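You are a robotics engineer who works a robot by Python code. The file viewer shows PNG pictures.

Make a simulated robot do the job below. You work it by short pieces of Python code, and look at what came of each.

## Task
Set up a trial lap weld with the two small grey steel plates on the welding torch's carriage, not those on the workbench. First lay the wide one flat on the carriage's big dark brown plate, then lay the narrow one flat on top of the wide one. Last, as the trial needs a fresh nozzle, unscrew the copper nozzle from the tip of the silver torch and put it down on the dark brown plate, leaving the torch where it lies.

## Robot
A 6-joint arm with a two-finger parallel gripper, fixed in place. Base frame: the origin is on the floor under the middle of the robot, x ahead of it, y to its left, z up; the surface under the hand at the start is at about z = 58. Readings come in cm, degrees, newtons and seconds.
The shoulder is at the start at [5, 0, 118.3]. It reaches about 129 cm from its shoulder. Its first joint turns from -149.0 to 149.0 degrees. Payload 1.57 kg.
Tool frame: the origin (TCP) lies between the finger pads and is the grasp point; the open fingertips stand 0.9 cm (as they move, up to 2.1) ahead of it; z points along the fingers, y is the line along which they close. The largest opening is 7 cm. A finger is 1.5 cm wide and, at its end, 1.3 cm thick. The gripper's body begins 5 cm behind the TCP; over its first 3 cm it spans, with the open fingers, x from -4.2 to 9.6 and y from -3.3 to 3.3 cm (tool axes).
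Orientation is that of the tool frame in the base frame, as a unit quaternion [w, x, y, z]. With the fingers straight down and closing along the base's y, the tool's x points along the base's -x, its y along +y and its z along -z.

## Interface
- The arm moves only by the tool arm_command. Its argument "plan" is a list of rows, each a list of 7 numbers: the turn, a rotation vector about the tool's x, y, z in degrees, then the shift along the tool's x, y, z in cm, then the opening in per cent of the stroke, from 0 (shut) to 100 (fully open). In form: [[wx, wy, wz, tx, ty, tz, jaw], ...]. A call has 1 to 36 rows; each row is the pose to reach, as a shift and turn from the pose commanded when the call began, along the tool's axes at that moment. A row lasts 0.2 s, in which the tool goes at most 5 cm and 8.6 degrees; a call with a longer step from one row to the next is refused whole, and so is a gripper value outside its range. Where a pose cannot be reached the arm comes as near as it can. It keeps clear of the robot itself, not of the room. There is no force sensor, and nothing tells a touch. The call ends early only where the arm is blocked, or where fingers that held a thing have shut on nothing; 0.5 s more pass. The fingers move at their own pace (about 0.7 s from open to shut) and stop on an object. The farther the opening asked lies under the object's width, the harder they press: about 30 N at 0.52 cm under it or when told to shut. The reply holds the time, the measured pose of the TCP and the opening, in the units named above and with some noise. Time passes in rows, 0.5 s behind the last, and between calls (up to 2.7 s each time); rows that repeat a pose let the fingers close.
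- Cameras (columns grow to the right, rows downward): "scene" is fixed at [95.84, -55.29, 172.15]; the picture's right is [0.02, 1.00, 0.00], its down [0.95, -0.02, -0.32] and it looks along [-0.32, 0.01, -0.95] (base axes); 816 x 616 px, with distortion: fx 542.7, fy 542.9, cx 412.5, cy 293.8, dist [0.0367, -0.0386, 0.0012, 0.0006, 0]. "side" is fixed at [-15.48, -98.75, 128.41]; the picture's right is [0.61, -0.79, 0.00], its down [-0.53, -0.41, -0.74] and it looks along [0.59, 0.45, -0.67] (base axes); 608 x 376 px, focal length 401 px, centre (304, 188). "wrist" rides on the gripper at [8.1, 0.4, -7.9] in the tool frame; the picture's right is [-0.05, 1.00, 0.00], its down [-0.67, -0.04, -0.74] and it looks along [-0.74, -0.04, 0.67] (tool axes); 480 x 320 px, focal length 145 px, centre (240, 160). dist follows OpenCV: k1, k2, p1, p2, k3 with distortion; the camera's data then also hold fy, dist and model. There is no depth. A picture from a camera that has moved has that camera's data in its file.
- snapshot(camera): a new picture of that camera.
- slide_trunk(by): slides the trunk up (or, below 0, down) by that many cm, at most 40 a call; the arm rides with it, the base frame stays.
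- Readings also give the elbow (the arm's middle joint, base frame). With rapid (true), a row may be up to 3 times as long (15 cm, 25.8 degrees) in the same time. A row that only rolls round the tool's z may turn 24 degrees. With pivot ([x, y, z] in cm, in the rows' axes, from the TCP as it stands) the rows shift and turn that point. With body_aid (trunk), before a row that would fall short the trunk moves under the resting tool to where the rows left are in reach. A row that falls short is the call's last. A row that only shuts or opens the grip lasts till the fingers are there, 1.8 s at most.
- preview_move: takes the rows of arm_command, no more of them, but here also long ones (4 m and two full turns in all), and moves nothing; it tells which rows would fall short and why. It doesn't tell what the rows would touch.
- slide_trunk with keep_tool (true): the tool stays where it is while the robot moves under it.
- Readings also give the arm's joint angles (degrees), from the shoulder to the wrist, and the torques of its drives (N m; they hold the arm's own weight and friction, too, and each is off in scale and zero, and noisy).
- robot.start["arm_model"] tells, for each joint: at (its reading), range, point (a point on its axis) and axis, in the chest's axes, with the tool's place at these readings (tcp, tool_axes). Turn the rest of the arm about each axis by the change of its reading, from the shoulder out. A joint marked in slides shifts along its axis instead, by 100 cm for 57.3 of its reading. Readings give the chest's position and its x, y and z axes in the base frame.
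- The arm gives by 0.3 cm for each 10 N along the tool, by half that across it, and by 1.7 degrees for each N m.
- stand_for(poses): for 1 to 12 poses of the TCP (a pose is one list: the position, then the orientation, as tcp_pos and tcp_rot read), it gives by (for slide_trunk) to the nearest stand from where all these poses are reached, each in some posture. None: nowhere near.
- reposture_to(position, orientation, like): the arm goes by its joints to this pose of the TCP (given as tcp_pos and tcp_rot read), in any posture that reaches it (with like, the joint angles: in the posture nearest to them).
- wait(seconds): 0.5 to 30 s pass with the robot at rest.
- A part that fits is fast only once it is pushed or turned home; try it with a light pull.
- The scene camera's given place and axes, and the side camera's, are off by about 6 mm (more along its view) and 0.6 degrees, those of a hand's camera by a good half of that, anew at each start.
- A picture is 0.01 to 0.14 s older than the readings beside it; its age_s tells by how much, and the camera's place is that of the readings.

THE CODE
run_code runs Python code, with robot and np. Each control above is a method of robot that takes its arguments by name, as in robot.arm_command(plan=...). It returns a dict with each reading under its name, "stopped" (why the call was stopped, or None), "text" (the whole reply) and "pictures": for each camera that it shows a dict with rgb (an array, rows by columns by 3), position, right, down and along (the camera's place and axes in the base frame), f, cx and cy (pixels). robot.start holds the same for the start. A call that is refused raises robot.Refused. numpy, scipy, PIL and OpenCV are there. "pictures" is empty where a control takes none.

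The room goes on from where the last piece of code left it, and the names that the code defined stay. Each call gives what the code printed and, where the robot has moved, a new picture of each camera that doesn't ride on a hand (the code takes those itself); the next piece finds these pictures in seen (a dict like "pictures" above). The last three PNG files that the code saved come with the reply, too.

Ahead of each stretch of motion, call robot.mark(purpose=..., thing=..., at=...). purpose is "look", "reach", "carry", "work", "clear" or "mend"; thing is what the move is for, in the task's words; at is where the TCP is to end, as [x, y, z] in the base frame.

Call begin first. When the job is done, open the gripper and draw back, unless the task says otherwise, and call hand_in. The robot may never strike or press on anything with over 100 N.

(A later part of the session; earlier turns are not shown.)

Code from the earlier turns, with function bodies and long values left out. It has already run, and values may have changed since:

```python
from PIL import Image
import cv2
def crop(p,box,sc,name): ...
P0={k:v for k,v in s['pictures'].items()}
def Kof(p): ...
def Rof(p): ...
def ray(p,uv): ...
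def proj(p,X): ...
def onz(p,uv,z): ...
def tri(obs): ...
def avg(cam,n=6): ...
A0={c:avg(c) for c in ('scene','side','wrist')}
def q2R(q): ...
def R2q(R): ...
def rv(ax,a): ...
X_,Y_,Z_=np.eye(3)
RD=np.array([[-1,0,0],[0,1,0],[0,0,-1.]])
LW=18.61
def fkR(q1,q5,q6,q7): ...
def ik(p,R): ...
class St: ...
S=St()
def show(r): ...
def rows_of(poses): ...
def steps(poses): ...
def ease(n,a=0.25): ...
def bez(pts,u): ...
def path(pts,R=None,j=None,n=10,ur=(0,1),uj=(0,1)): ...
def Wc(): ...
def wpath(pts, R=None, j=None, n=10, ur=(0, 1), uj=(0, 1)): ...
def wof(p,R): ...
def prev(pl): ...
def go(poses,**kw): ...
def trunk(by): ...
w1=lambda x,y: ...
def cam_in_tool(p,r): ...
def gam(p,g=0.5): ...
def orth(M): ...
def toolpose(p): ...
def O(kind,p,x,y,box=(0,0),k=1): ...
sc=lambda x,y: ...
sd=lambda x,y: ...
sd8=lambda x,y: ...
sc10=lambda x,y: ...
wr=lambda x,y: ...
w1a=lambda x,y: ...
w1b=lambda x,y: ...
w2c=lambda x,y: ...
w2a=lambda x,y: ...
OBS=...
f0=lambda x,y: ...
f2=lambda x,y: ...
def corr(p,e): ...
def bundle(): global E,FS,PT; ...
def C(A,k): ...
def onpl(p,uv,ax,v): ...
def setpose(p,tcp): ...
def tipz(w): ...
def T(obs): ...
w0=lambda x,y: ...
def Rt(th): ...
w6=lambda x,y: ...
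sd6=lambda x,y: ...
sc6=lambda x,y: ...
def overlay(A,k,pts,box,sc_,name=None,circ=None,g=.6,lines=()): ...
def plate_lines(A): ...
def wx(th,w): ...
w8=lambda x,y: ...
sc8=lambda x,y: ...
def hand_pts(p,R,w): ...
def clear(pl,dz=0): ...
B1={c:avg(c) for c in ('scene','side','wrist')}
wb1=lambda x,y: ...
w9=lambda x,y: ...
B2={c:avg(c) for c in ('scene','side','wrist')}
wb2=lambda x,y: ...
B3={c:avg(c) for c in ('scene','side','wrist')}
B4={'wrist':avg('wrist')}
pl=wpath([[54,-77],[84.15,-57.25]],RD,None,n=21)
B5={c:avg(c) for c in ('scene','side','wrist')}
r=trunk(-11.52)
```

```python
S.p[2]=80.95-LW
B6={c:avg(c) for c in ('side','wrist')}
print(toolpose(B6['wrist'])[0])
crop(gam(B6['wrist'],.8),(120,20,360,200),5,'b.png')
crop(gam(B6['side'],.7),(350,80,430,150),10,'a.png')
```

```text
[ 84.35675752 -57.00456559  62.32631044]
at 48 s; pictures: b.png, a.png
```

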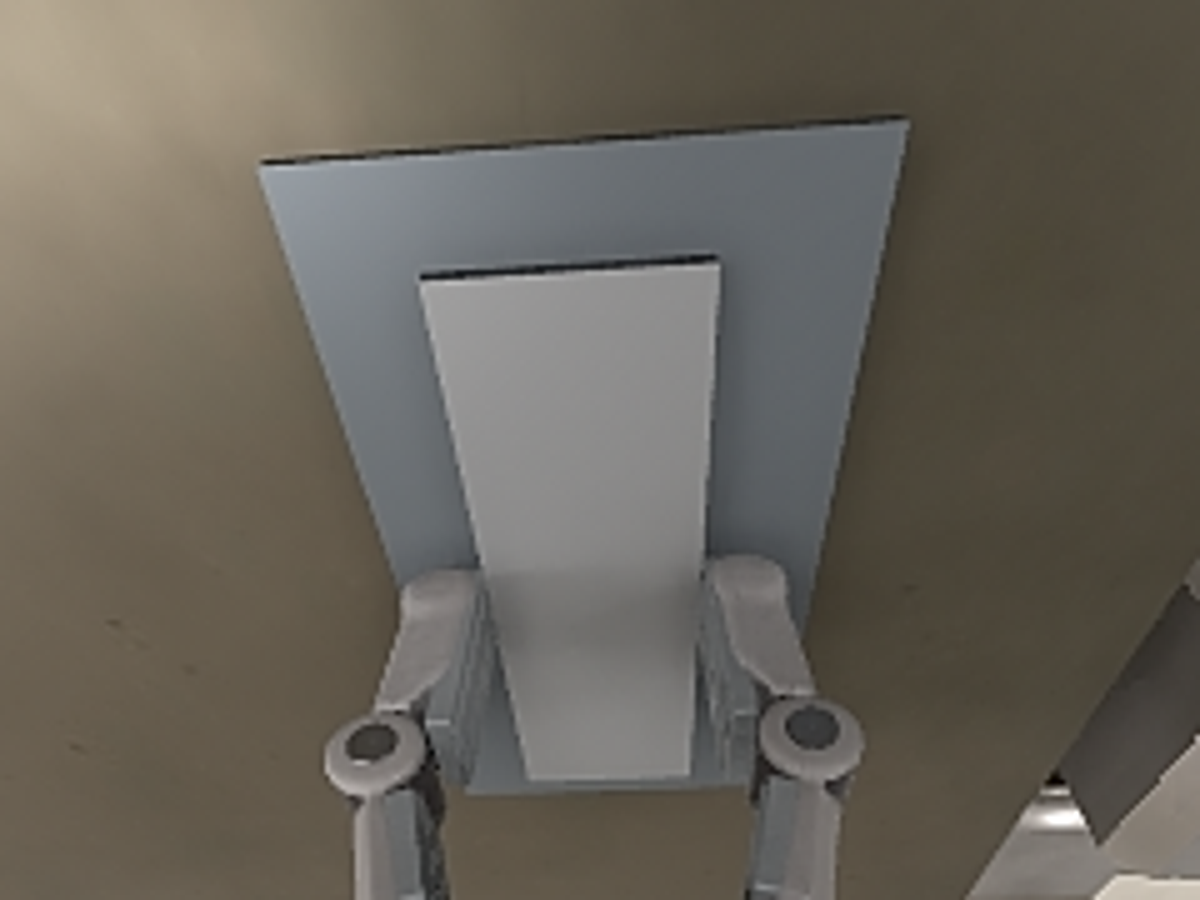

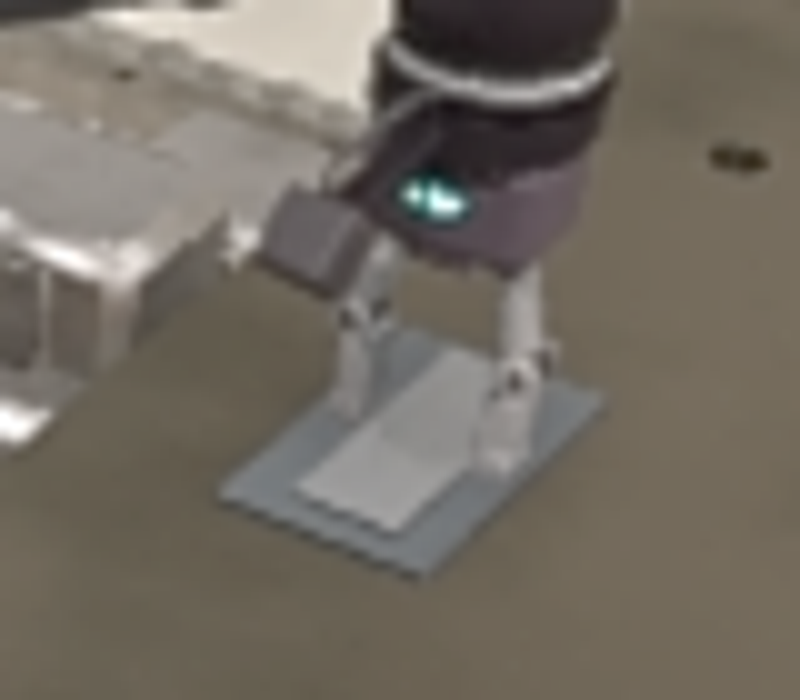

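```python
robot.mark(purpose='clear',thing='narrow steel plate',at=[84.3,-57.1,68.6])
r=go([(S.p,S.R,62)])
r=trunk(6.3)
B7={'wrist':avg('wrist')}
crop(gam(B7['wrist'],.8),(120,20,360,200),4,'a.png')
OFF=np.array([0.11,0.1,-0.06])   # measured minus commanded
NZ=np.array([42.58,-76.5,62.56]); H=17.65
def Wn(b,dy=0): return NZ+[H*np.tan(np.radians(b)),dy,H]-OFF
pl=wpath([[64,-75],Wn(8)],Rt(98),62,n=17,ur=(0,.95))
print(steps(pl),clear(pl),ik(*pl[-1][:2]))
assert min(clear(pl).values())>2
robot.mark(purpose='reach',thing='copper nozzle',at=[42.5,-76.5,61.8])
r=go(pl)
N1={c:avg(c) for c in ('scene','side','wrist')}; N1['r']=r
print(toolpose(N1['wrist'])[0])
crop(gam(N1['wrist'],.8),(140,30,340,190),6,'b.png')
```

```text
stopped None t 48.5 p [ 84.28 -57.05  62.3 ] dp [ 0.13  0.2  -0.04] dR [ 0.   -0.11  0.  ] w 4.33 
 q [35.8, 0.0, 14.2, 14.2, 0.1, -89.8, -35.7] tau [0.06, -0.03, -0.3, -0.1, -0.01, -0.01, 0.0] chest [-0.06, 0.05, 80.91] elbow [76.11, -51.11, 80.73] [-30.3, 66.7]
stopped None t 49.8 p [ 84.37 -57.11  68.57] dp [ 0.22  0.14 -0.07] dR [ 0.   -0.11  0.  ] w 4.33 
 q [35.8, 0.0, 14.2, 14.2, 0.1, -89.8, -35.7] tau [0.02, -0.04, 0.04, 0.22, 0.0, -0.02, 0.0] chest [0.06, 0.03, 87.17] elbow [75.74, -51.2, 87.32] [-36.6, 60.4]
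(np.float64(4.095271162526551), np.float64(7.453358133666786)) {'box': 4.6, 'green': 5.6, 'block': 7.2, 'collar': 5.2, 'orange': 7.0, 'flange': 21.8} {'W': [44.95, -76.6, 87.25], 'q1': np.float64(62.5), 'rad': np.float64(86.4), 'q5': np.float64(-7.1), 'q6': np.float64(-93.7), 'q7': np.float64(27.3)}
stopped None t 53.7 p [ 42.48 -76.46  68.67] dp [ 0.12  0.14 -0.15] dR [-0.01 -0.05 -0.08] w 4.33 
 q [62.3, 0.0, 11.0, 11.0, -7.0, -93.5, 27.6] tau [0.34, -0.04, -0.23, -0.14, -0.13, -0.11, -0.03] chest [0.05, 0.03, 87.17] elbow [40.17, -67.53, 87.26] [-36.6, 60.4]
[ 42.52993608 -76.43328522  68.76178827]
at 54 s; pictures: scene, side, a.png, b.png
```

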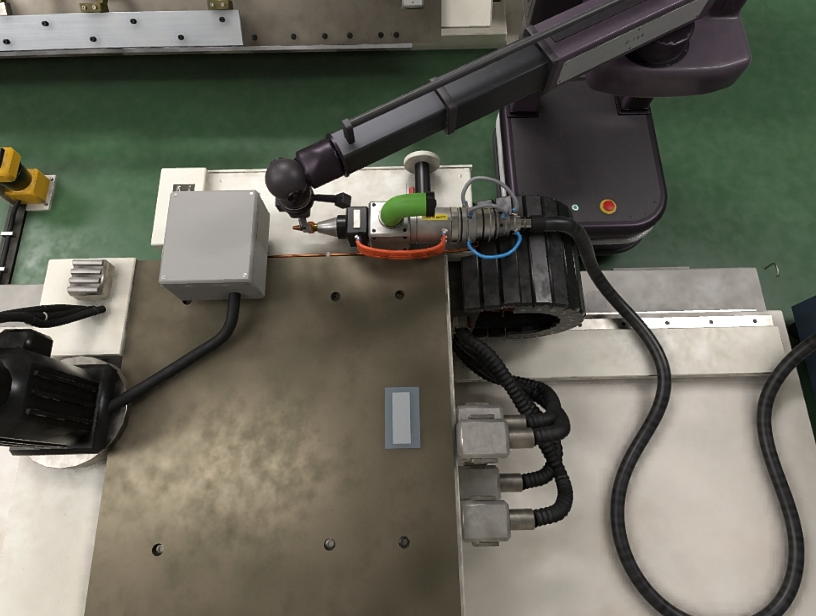

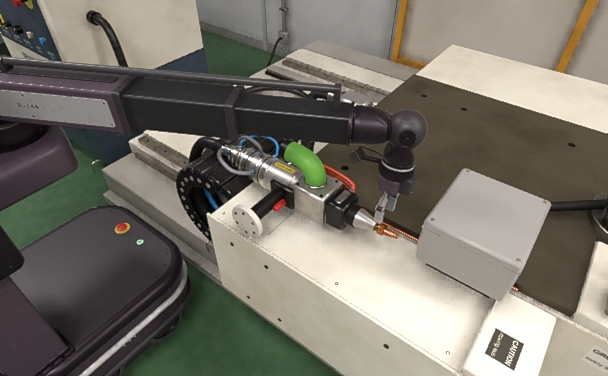

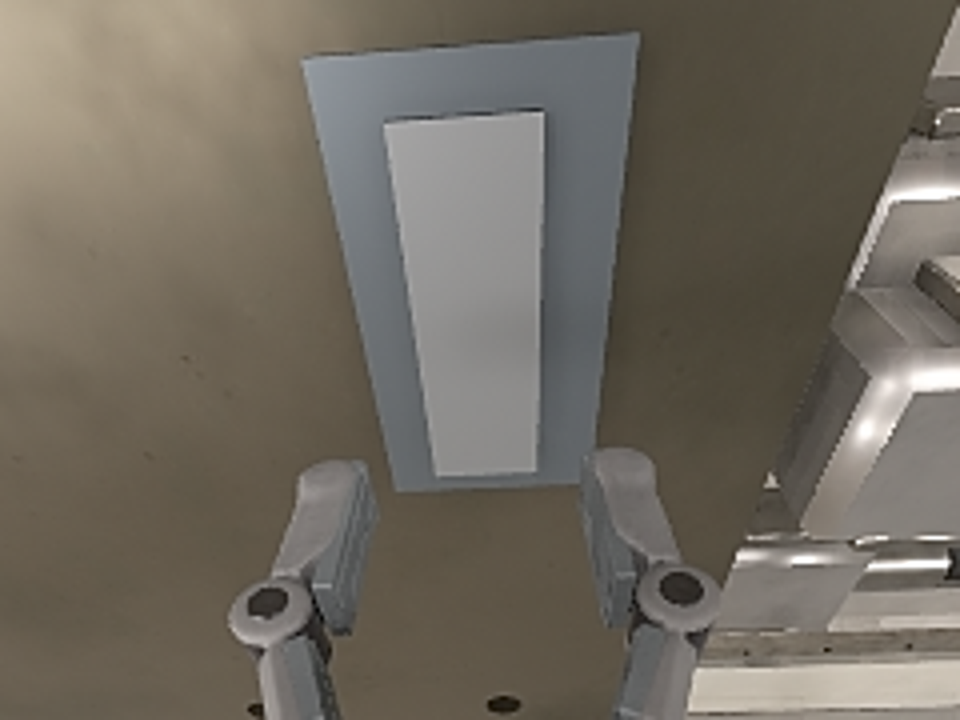

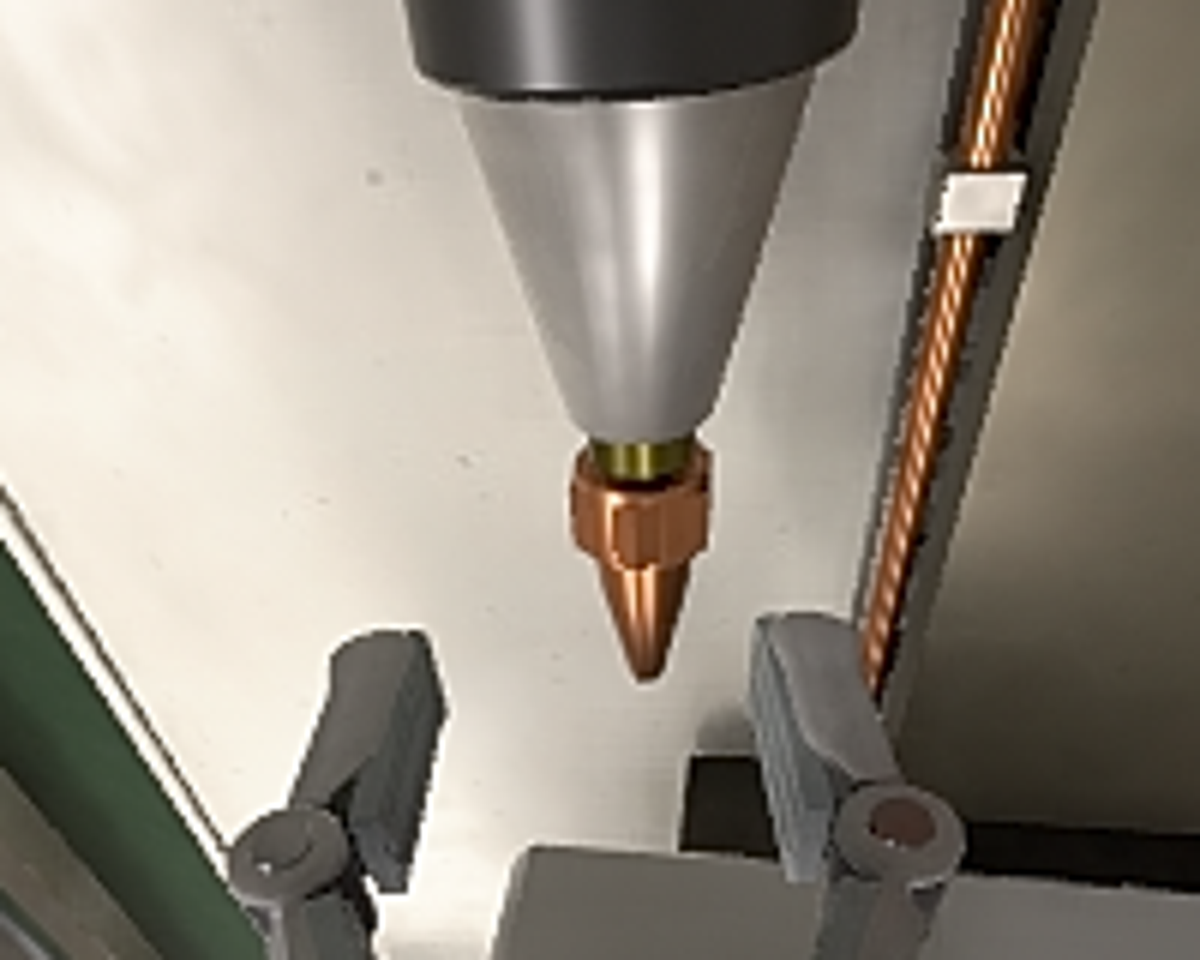

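```python
setpose(N1['wrist'],[42.49,-76.47,68.73])
wn1=lambda x,y:O('wrist',N1['wrist'],x,y,(140,30),6)
OBS['tip'].append(wn1(646,673))
print(T(OBS['tip']))
def hexl(c,AF,ph,y0,y1):
    D=AF/np.sqrt(3); a=np.radians(ph+np.arange(7)*60)
    ring=lambda y:np.c_[c[0]+D*np.sin(a),np.full(7,y),c[2]+D*np.cos(a)]
    return [ring(y0),ring(y1)]+[[u,v] for u,v in zip(ring(y0),ring(y1))]+[[[c[0],-80.6,c[2]],[c[0],-70,c[2]]]]
L=hexl(NZ,2.4,30,-75.75,-77.15)
a=overlay(N1,'wrist',[],(215,85,280,150),9,lines=L,g=.8); b=overlay(N1,'wrist',[],(215,85,280,150),9,g=.8)
Image.fromarray(np.hstack([a,b])).save('a.png')
a=overlay(A0,'scene',[],(285,210,335,245),14,lines=L,g=.8); b=overlay(A0,'side',[],(360,214,410,249),14,lines=L,g=.8)
Image.fromarray(np.hstack([a,b])).save('b.png')
```

```text
(array([ 42.57, -80.58,  62.58]), [array([-0. , -0.6]), array([ 0. , -0.1]), array([-0.1,  0.1]), array([0.2, 0.3]), array([ 0.7, -0.9]), array([1.3, 0.5])])
at 54 s; pictures: a.png, b.png
```

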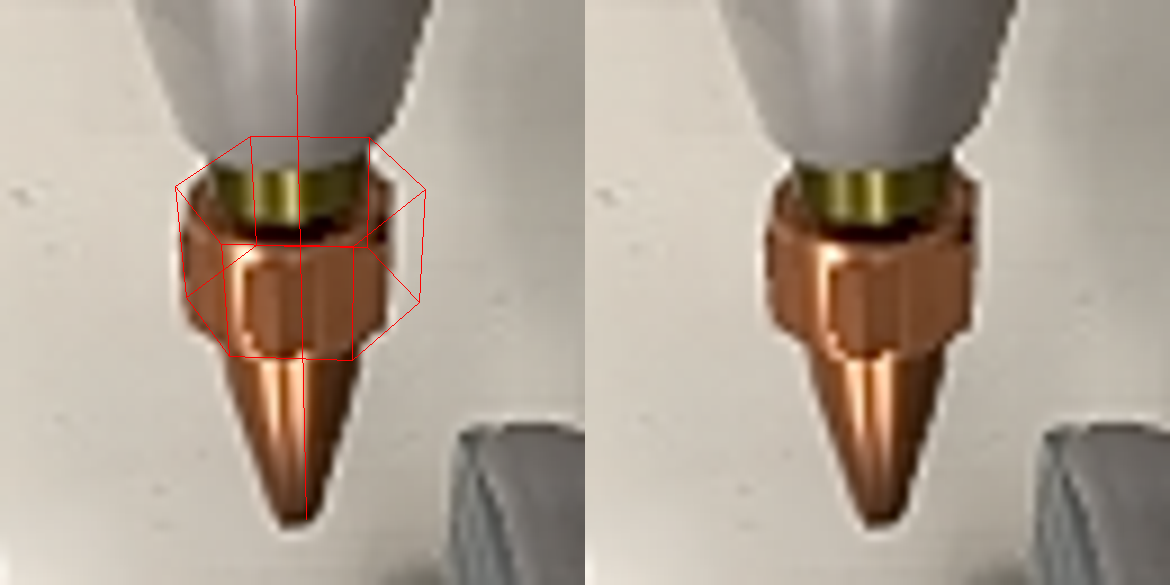

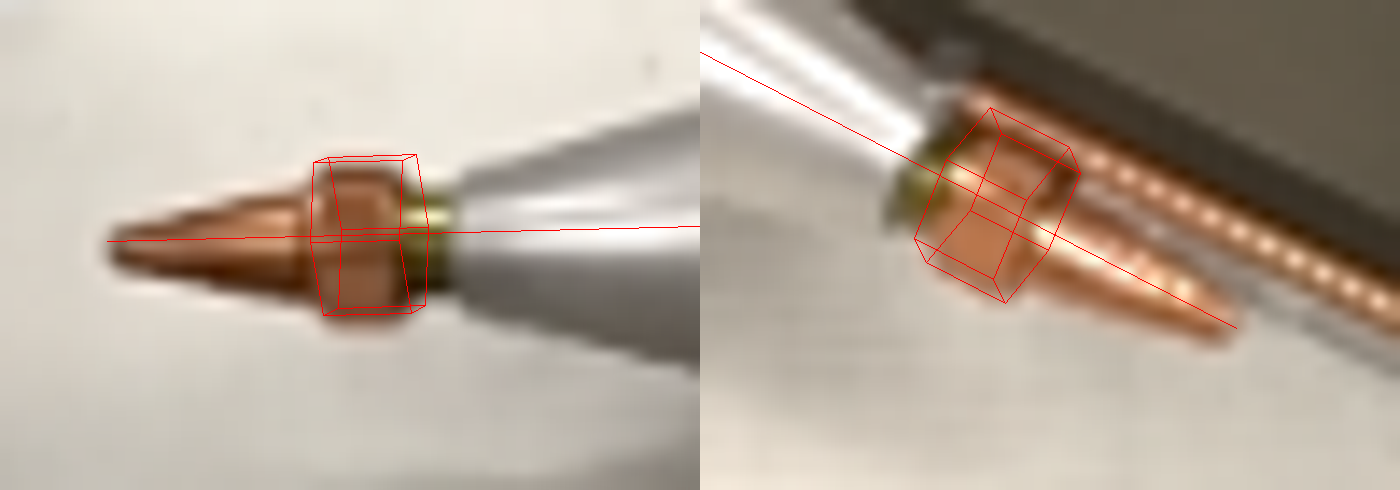

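```python
o1=lambda x,y:O('wrist',N1['wrist'],x,y,(215,85),9)
o2=lambda x,y:O('scene',P0['scene'],x,y,(285,210),14)
o3=lambda x,y:O('side',P0['side'],x-700,y,(360,214),14)
print(T([o1(296,508),o2(110,249),o3(1232,335)]))
print(T([o1(288,258),o2(360,244),o3(992,215)]))
def ringl(c,R_,y): a=np.radians(np.arange(25)*15); return np.c_[c[0]+R_*np.sin(a),np.full(25,y),c[2]+R_*np.cos(a)]
c=np.array([42.43,0,62.25])
L=[ringl(c,1.2,-75.8),ringl(c,1.2,-77.25),ringl(c,.3,-80.6),ringl(c,2.6,-70.5)]
a=overlay(N1,'wrist',[],(195,30,300,150),7,lines=L,g=.8); a.save('a.png')
a=overlay(A0,'scene',[],(285,205,345,250),12,lines=L,g=.8); b=overlay(A0,'side',[],(345,200,405,245),12,lines=L,g=.8)
Image.fromarray(np.hstack([a,b])).save('b.png')
overlay(B2,'wrist',[],(120,170,280,240),8,'c.png',lines=L,g=.8)
```

```text
(array([ 42.53, -80.58,  62.37]), [array([0.9, 0.1]), array([ 0.1, -0.4]), array([-0. ,  0.2])])
(array([ 42.51, -76.57,  62.44]), [array([ 0.9, -0.9]), array([ 0.3, -0.7]), array([0.7, 0.1])])
at 54 s; pictures: a.png, b.png, c.png
```

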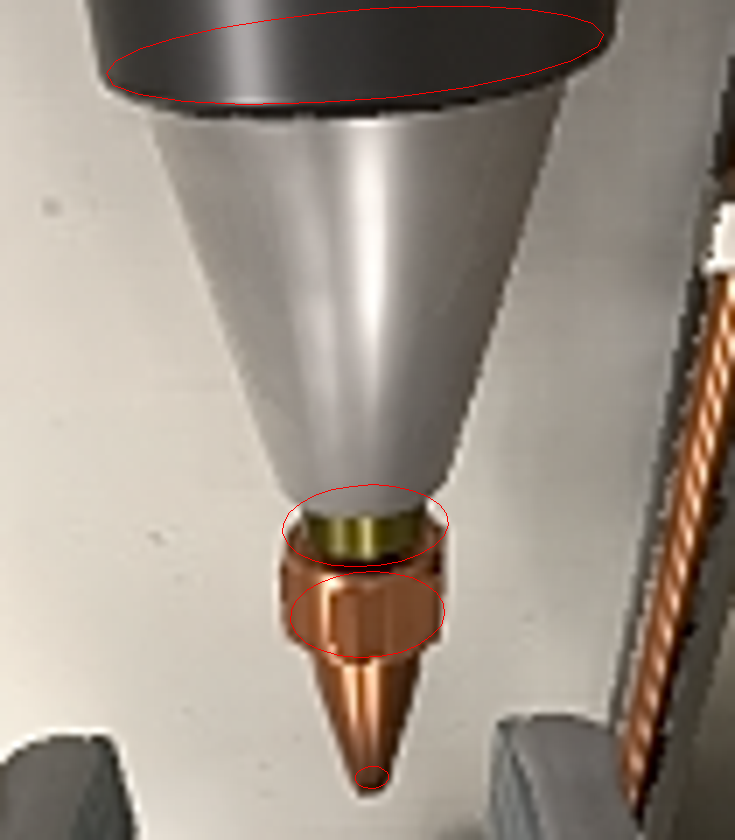

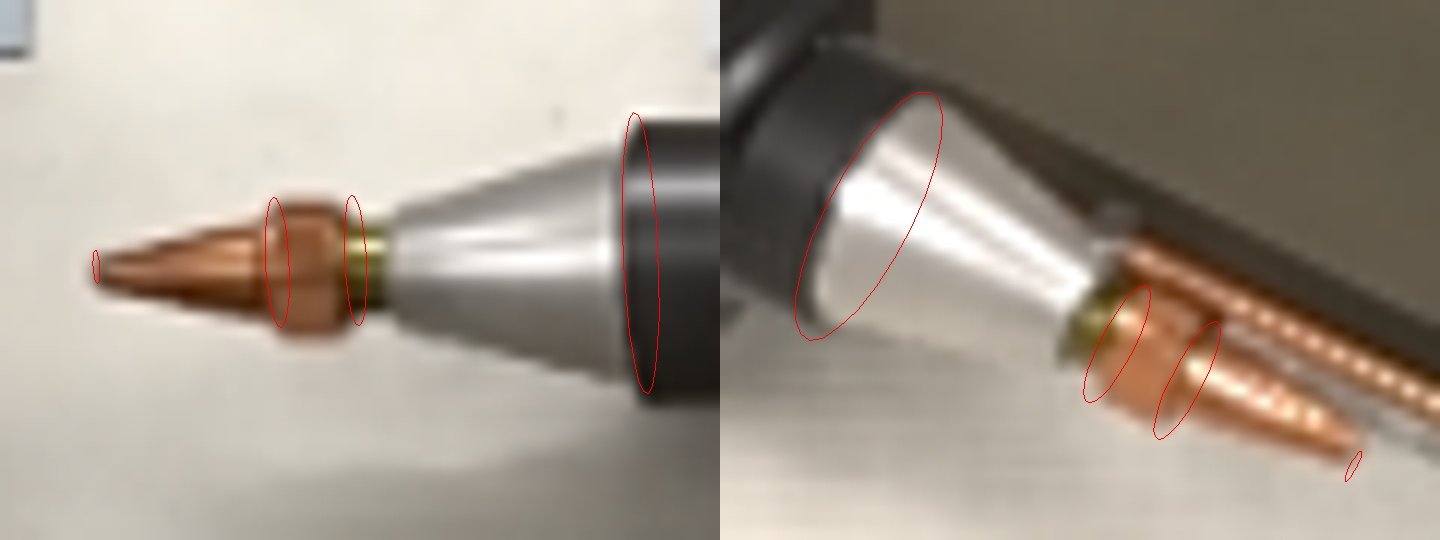

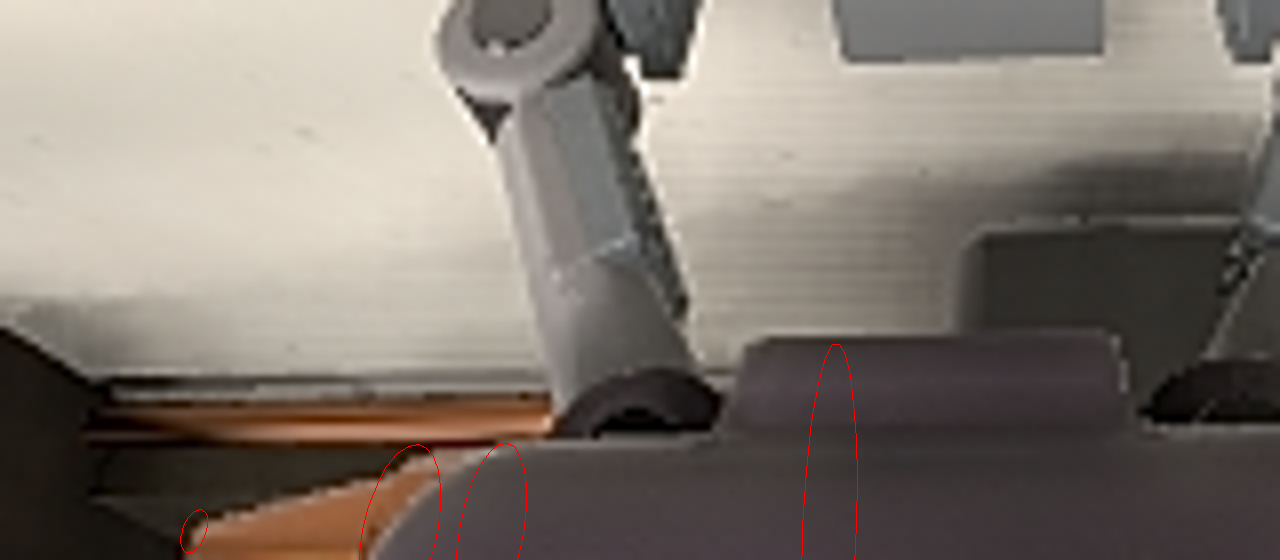

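```python
robot.mark(purpose='reach',thing='copper nozzle',at=[42.5,-76.5,62.5])
r=trunk(-6.3)
N2={c:avg(c) for c in ('scene','side','wrist')}; N2['r']=r
print(toolpose(N2['wrist'])[0])
crop(gam(N2['wrist'],.8),(180,100,300,200),10,'b.png')
crop(gam(N2['side'],.7),(270,110,450,260),6,'a.png')
```

```text
stopped None t 55.0 p [ 42.37 -76.39  62.53] dp [0.01 0.21 0.01] dR [-0.01 -0.05 -0.08] w 4.33 
 q [62.3, 0.0, 11.0, 11.0, -7.1, -93.5, 27.6] tau [-0.16, -0.04, 0.1, 0.12, -0.12, -0.08, 0.0] chest [0.06, -0.06, 80.81] elbow [40.18, -67.48, 80.92] [-30.3, 66.7]
[ 42.48350502 -76.45060004  62.47067986]
at 55 s; pictures: scene, side, b.png, a.png
```

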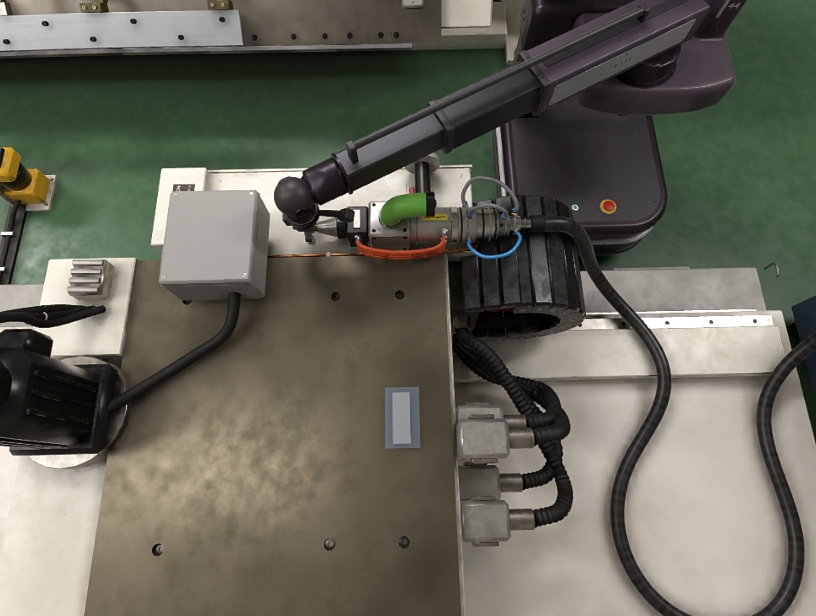

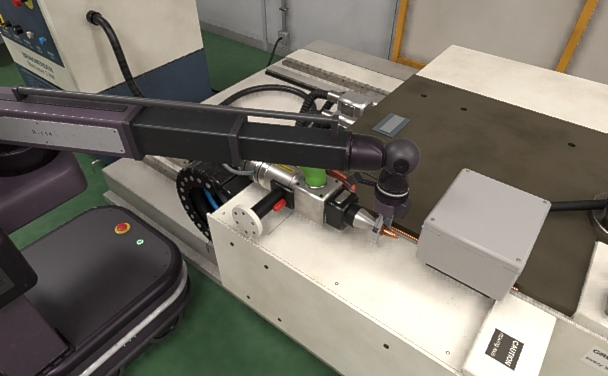

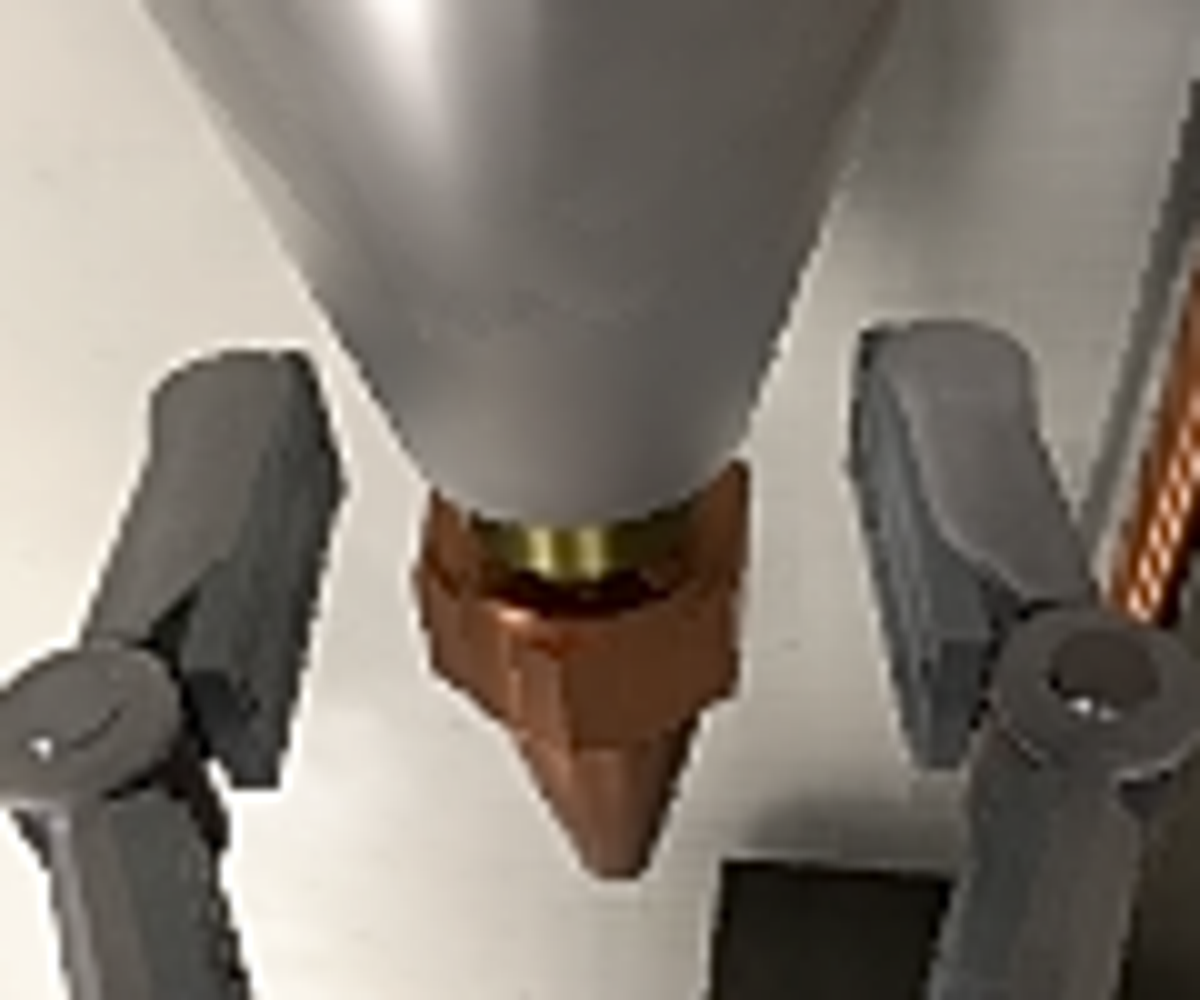

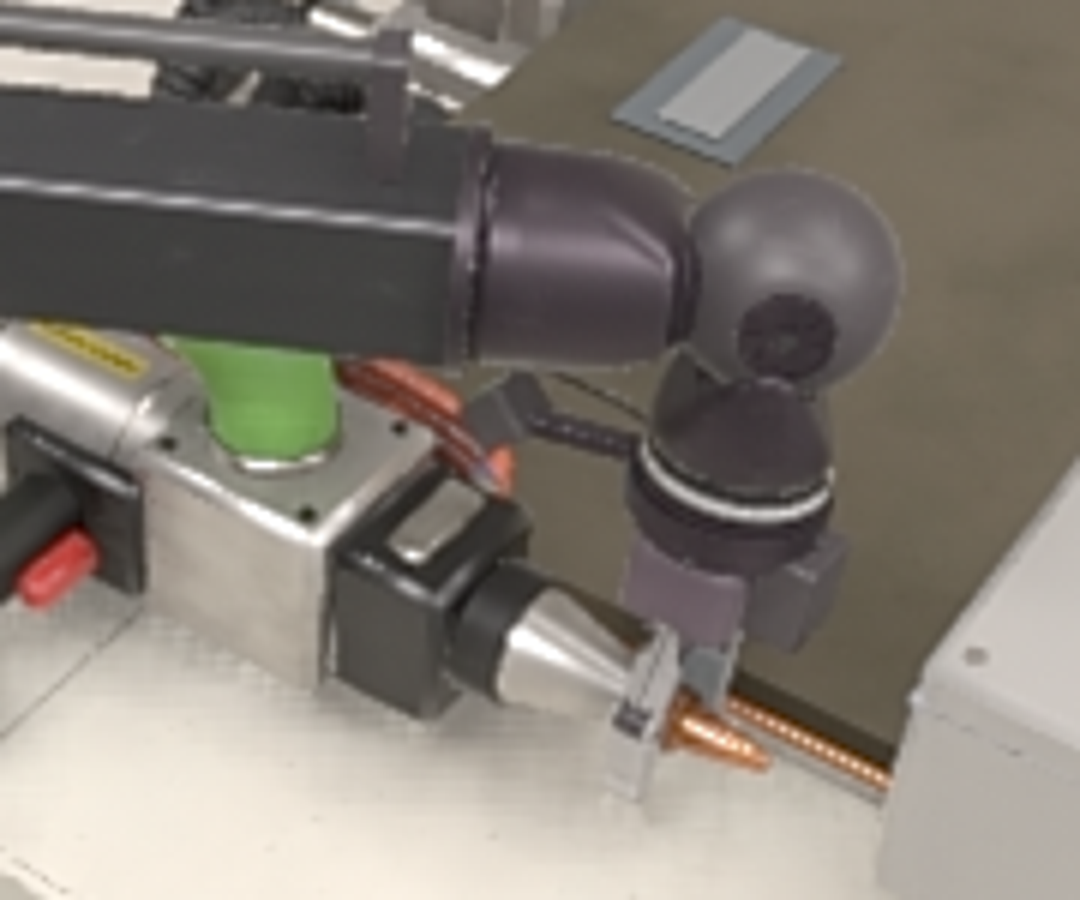

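```python
setpose(N2['wrist'],[42.46,-76.45,62.48])
a=overlay(N2,'wrist',[],(210,130,270,195),10,lines=hexl([42.43,0,62.38],2.3,0,-75.85,-77.25),g=.7); b=overlay(N1,'wrist',[],(217,85,277,150),10,lines=hexl([42.43,0,62.38],2.3,0,-75.85,-77.25),g=.7)
Image.fromarray(np.hstack([a,b])).save('a.png')
H=18.52; AX=Wc()-[H*np.tan(np.radians(8)),0,H]; print(AX)
def sw(b,j,dy=0,dx=0):
    R=Rt(90+b); W=AX+[H*np.tan(np.radians(b))+dx,dy,H]; return (W+LW*R[:,2],R,j)
robot.mark(purpose='work',thing='copper nozzle',at=[42.5,-76.5,62.6])
r=go([(S.p,S.R,24)])
N3={'wrist':avg('wrist')}
r=go([sw(b,24) for b in (5,-2,-8.5,-11.5)])
N4={c:avg(c) for c in ('scene','side','wrist')}; N4['r']=r
print(toolpose(N4['wrist'])[0])
crop(np.hstack([gam(A['wrist'],.7)[120:200,205:275] for A in (N2,N3,N4)]),(0,0,210,80),7,'b.png')
d=lambda k,b:np.clip(128+2*(N4[k]['f32']/N4[k]['f32'].mean()-N2[k]['f32']/N2[k]['f32'].mean())*128,0,255).astype(np.uint8)[b[1]:b[3],b[0]:b[2]]
crop(np.vstack([d('scene',(280,140,560,270)),d('side',(170,130,450,260))]),(0,0,280,260),4,'c.png')
```

```text
[ 42.34772947 -76.6         62.43      ]
stopped None t 55.7 p [ 42.38 -76.39  62.55] dp [0.02 0.21 0.03] dR [-0.01 -0.05 -0.08] w 2.42 
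 q [62.3, 0.0, 11.0, 11.0, -7.1, -93.6, 27.6] tau [0.26, -0.06, -0.28, -0.25, -0.17, -0.19, 0.0] chest [0.06, -0.05, 80.82] elbow [40.18, -67.48, 80.92] [-30.3, 66.7]
stopped None t 56.9 p [ 42.38 -76.42  62.56] dp [ 0.09  0.18 -0.15] dR [-0.07  0.05 -0.09] w 2.42 
 q [66.1, 0.0, 10.2, 10.2, 10.3, -85.2, 23.5] tau [0.4, -0.04, 1.15, 1.23, 0.88, 0.44, 0.03] chest [0.01, -0.07, 80.8] elbow [34.67, -67.21, 80.96] [-30.3, 66.7]
[ 42.48733748 -76.44594528  62.48459272]
at 57 s; pictures: scene, side, a.png, b.png, c.png
```

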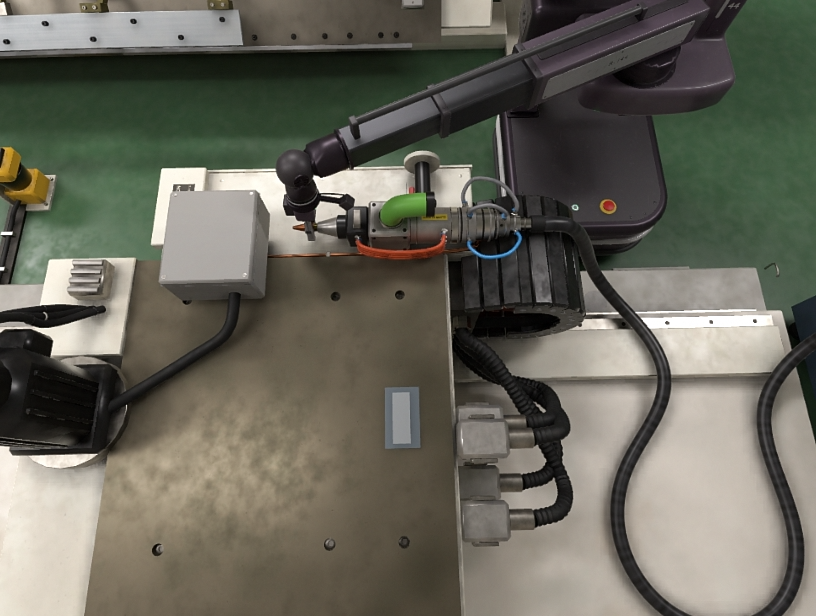

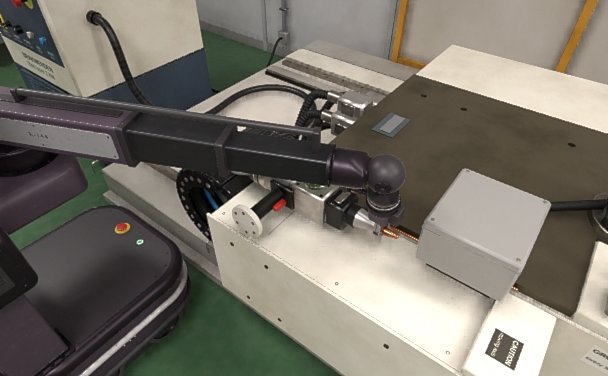

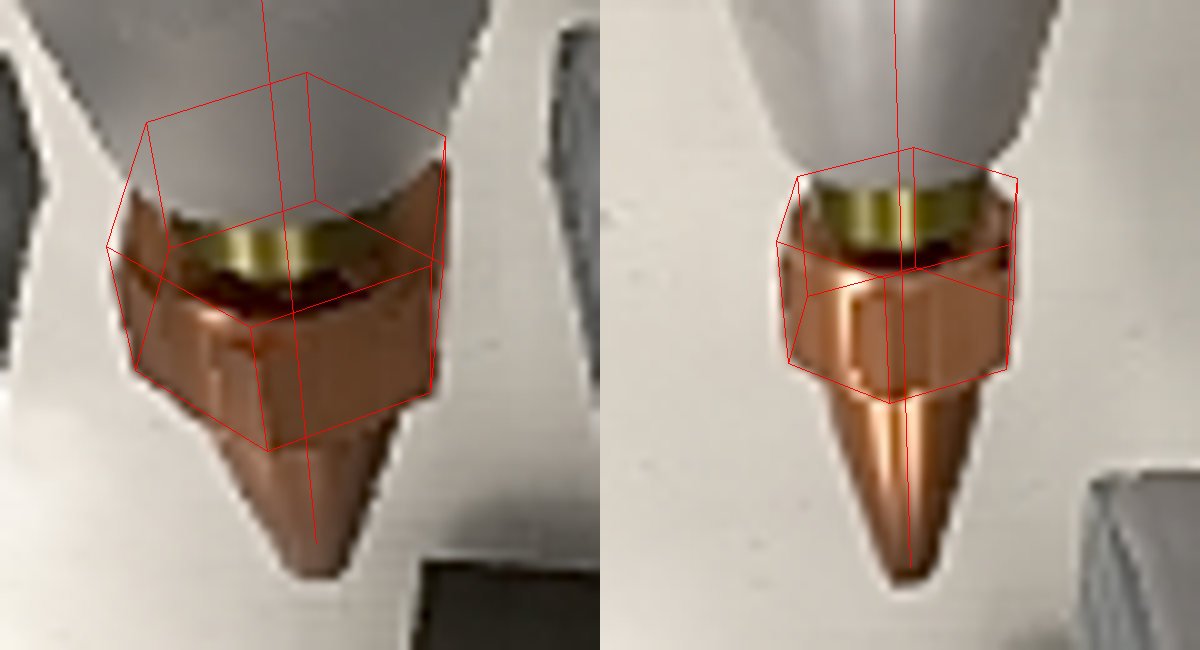

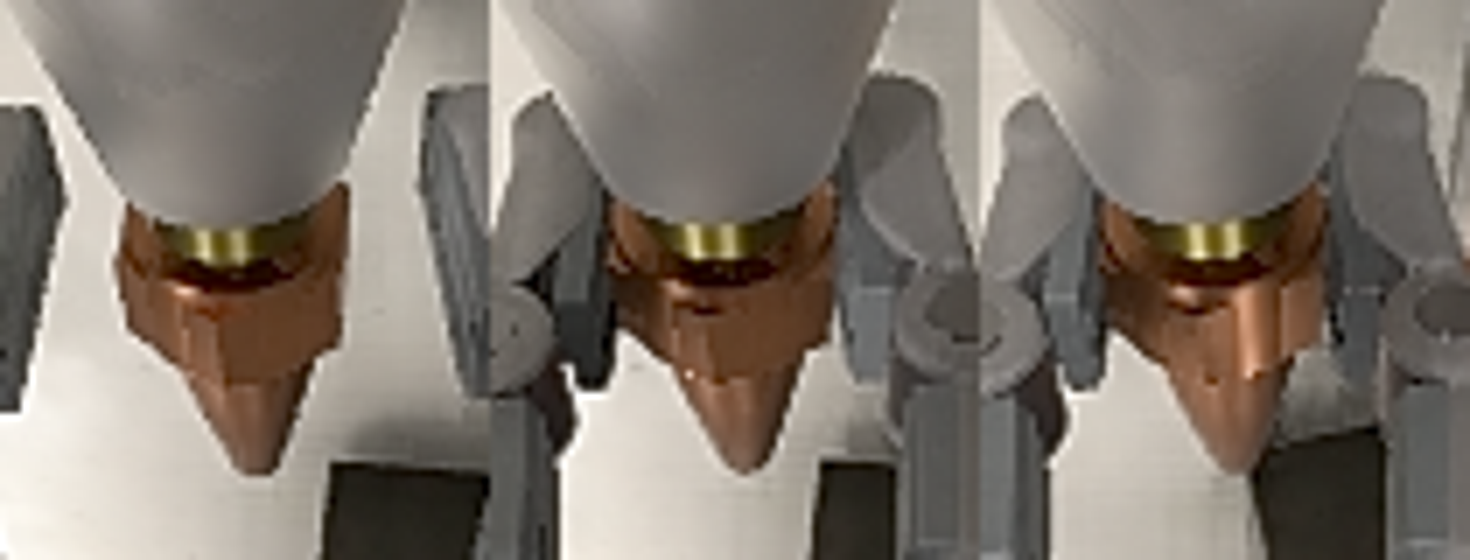

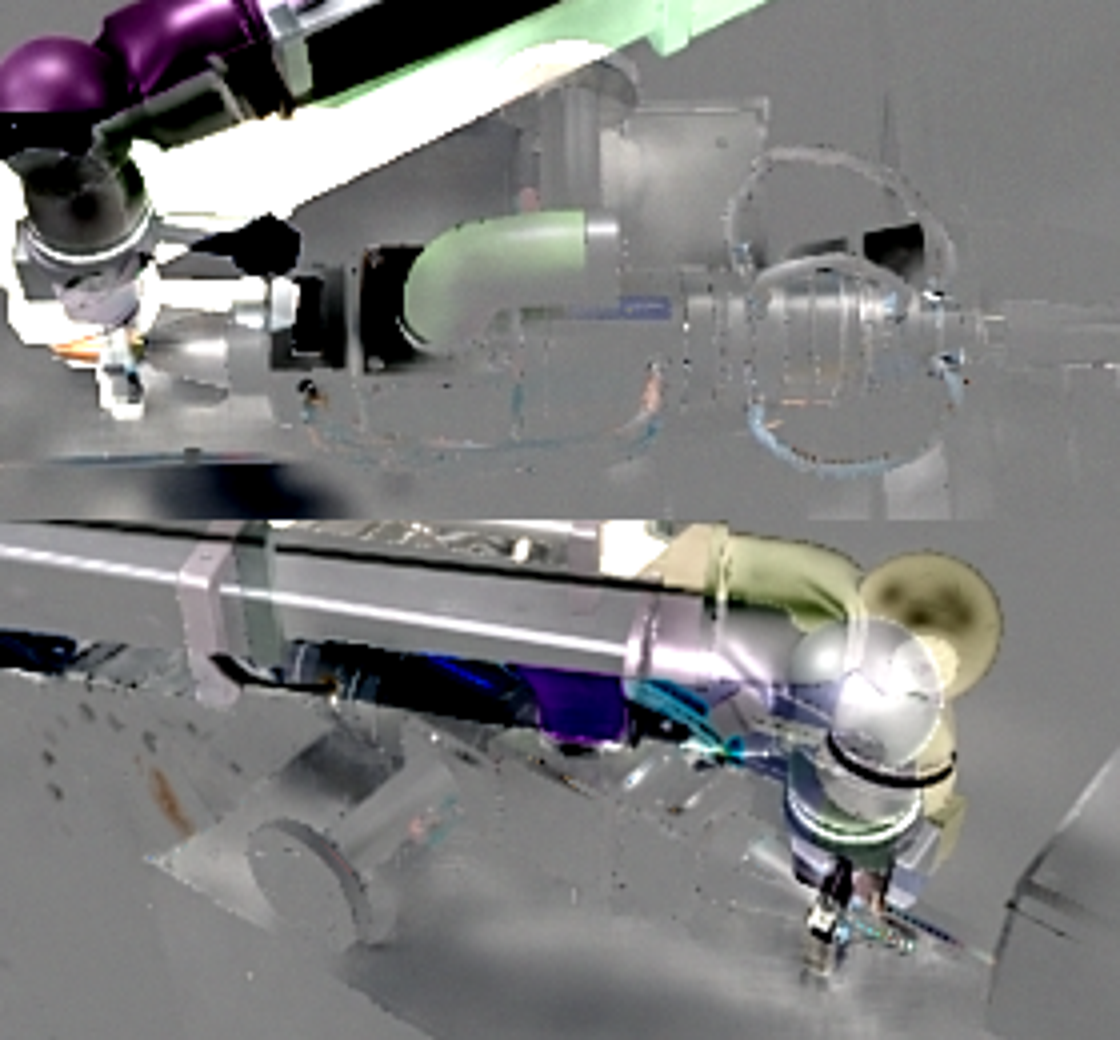

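```python
S.b=-11.5; S.tot=19.5
def swing(b1,j,n=None,dy0=0,dy1=0):
    n=n or int(np.ceil(abs(b1-S.b)/8.4*1.25)); pl=[sw(S.b+(b1-S.b)*u,j,dy0+(dy1-dy0)*u) for u in ease(n,.2)]; S.b=b1; return pl
r=go([(S.p,S.R,47)]+swing(11,47))
N5={c:avg(c) for c in ('scene','side','wrist')}
r=go([(S.p,S.R,24)]+swing(-15,24)); S.tot+=26
N6={c:avg(c) for c in ('scene','side','wrist')}
print(toolpose(N6['wrist'])[0])
crop(np.hstack([gam(A['wrist'],.7)[120:200,205:275] for A in (N4,N5,N6)]),(0,0,210,80),7,'b.png')
def tdiff(A,B,name):
    d=lambda k,b:np.clip(128+1.5*(A[k]['f32']/A[k]['f32'].mean()-B[k]['f32']/B[k]['f32'].mean())*128,0,255).astype(np.uint8)[b[1]:b[3],b[0]:b[2]]
    crop(np.vstack([d('scene',(280,140,560,270)),d('side',(170,130,450,260))]),(0,0,280,260),4,name)
def tshift(A,B=A0):
    o=[]
    for k,b in [('scene',(345,215,400,262)),('scene',(462,205,530,262)),('side',(228,200,290,242)),('side',(318,205,358,232))]:
        f=lambda P:cv2.GaussianBlur(P[k]['f32'].mean(2),(0,0),.7)-cv2.GaussianBlur(P[k]['f32'].mean(2),(0,0),2.5)
        M=np.array([[1,0,b[0]],[0,1,b[1]]],np.float32)
        try: cc,M=cv2.findTransformECC(f(B)[b[1]:b[3],b[0]:b[2]].copy(),f(A),M,cv2.MOTION_TRANSLATION,(3,50,1e-5),None,1); o.append((M[:,2]-b[:2]).round(2).tolist())
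        except cv2.error: o.append(None)
    return o
print(tshift(N2),tshift(N4),tshift(N5),tshift(N6),sep='\n')
```

```text
stopped None t 58.6 p [ 42.49 -76.49  62.56] dp [ 0.09  0.11 -0.12] dR [-0.08 -0.37  0.01] w 3.22 
 q [61.8, 0.0, 11.1, 11.1, -9.5, -95.0, 27.8] tau [0.03, -0.04, 0.08, -0.31, -0.13, -0.21, -0.04] chest [-0.08, 0.09, 80.86] elbow [41.11, -67.73, 80.76] [-30.3, 66.7]
stopped None t 60.3 p [ 42.4  -76.59  62.71] dp [ 0.2   0.01 -0.26] dR [-0.1  -0.03  0.15] w 2.1 
 q [66.9, 0.0, 10.1, 10.1, 13.9, -84.0, 22.2] tau [-0.25, -0.02, -0.26, -0.27, 1.2, 0.17, 0.0] chest [0.02, -0.12, 80.83] elbow [33.56, -67.25, 80.66] [-30.3, 66.7]
[ 42.34004547 -76.63347358  62.84120761]
[[0.05, 0.12], [0.04, 0.03], [0.0, 0.0], [0.0, -0.01]]
[[-0.18, 0.16], [-0.02, 0.13], [-0.05, 0.02], [-0.02, -0.03]]
[[-0.19, 0.11], [-0.2, 0.17], [0.21, 0.07], [0.23, 0.08]]
[[-0.87, -0.22], [-0.54, 0.01], [0.16, 0.28], [0.33, 0.06]]
at 60 s; pictures: scene, side, b.png
```

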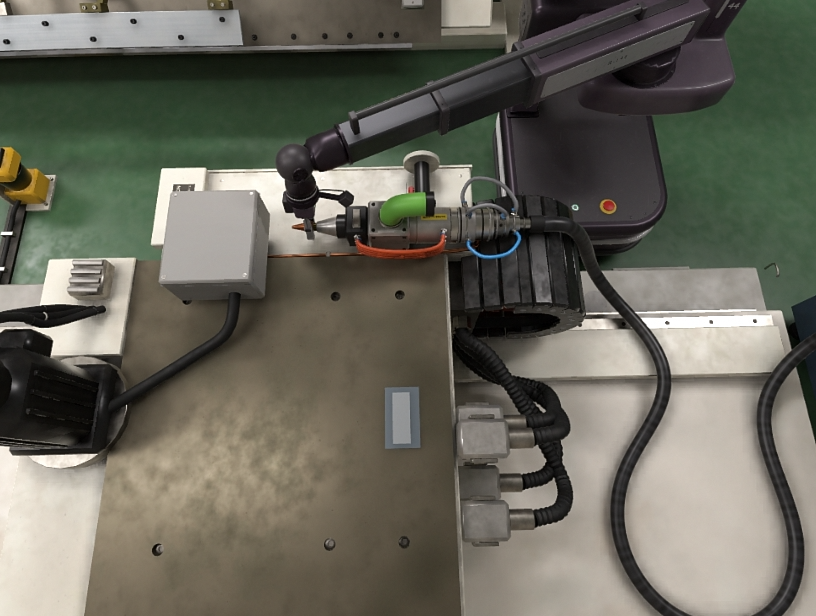

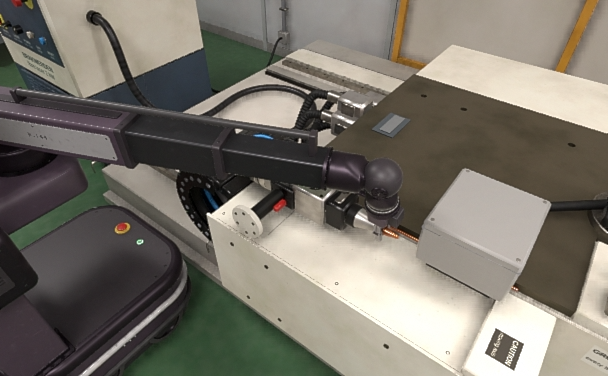

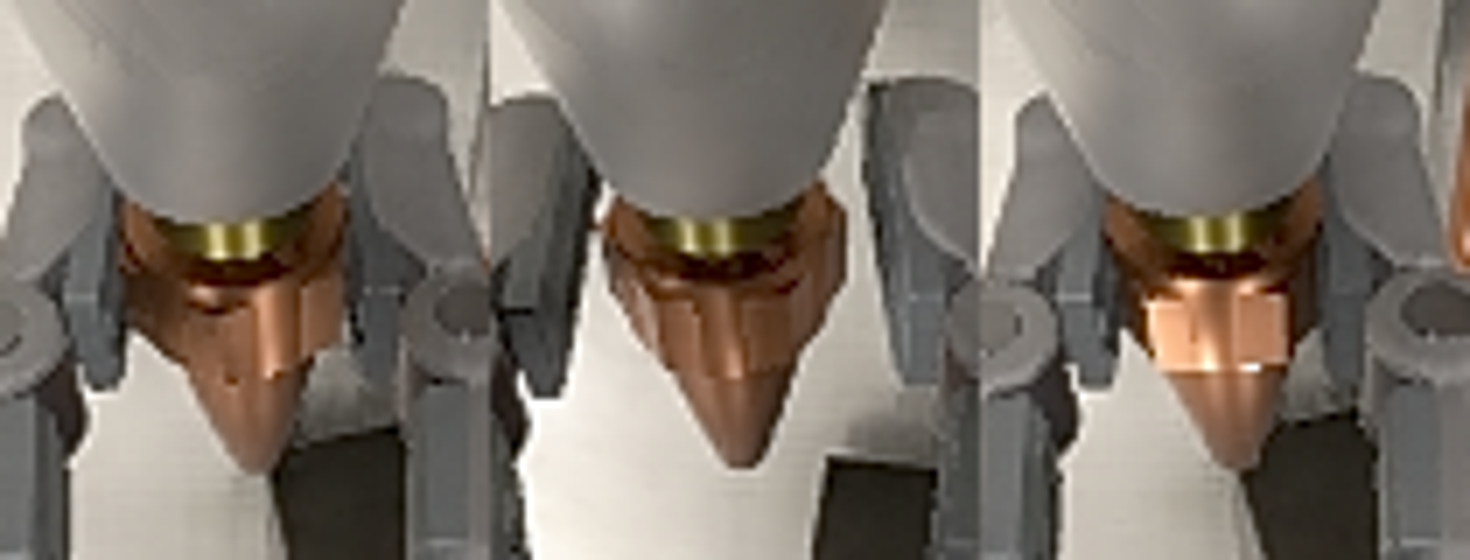

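```python
def sw2(b,lam,j,dy=0,dx=0):
    R=rv(Y_,b)@rv(X_,lam)@Rt(90); L_=H/(-R[2,2]); W=AX+[dx,dy,0]-L_*R[:,2]; return (W+LW*R[:,2],R,j)
def arc(t0,j,dy,n=11,t1=None,pull=0,dx=0):
    t1=t1 or t0; pl=[]
    for u in ease(n,.2):
        ph=np.pi*u; t=np.radians(t0+(t1-t0)*max(0,2*u-1)); v=np.array([np.sin(t)*np.cos(ph),np.sin(t)*np.sin(ph),np.cos(t)])
        pl.append(sw2(np.degrees(np.arctan2(v[0],v[2])),np.degrees(np.arcsin(v[1])),j,dy-pull*u*u,dx))
    return pl
pl=arc(18.5,24,-.15)
print(clear([(p+OFF,R,j) for p,R,j in pl]))
bx=lambda y:[[[39.2,y,62.3],[39.2,y,74],[59.2,y,74],[59.2,y,62.3],[39.2,y,62.3]]]
overlay(B1,'wrist',[],(70,130,220,280),6,'a.png',lines=bx(-85.4))
overlay(A0,'scene',[],(220,180,300,310),7,'b.png',lines=bx(-85.4))
overlay(N1,'wrist',[],(140,140,420,320),4,'c.png',lines=bx(-85.4))
```

```text
{'box': 1.2, 'green': 5.1, 'block': 2.5, 'collar': 4.2, 'orange': 1.8, 'flange': 16.6}
at 60 s; pictures: a.png, b.png, c.png
```

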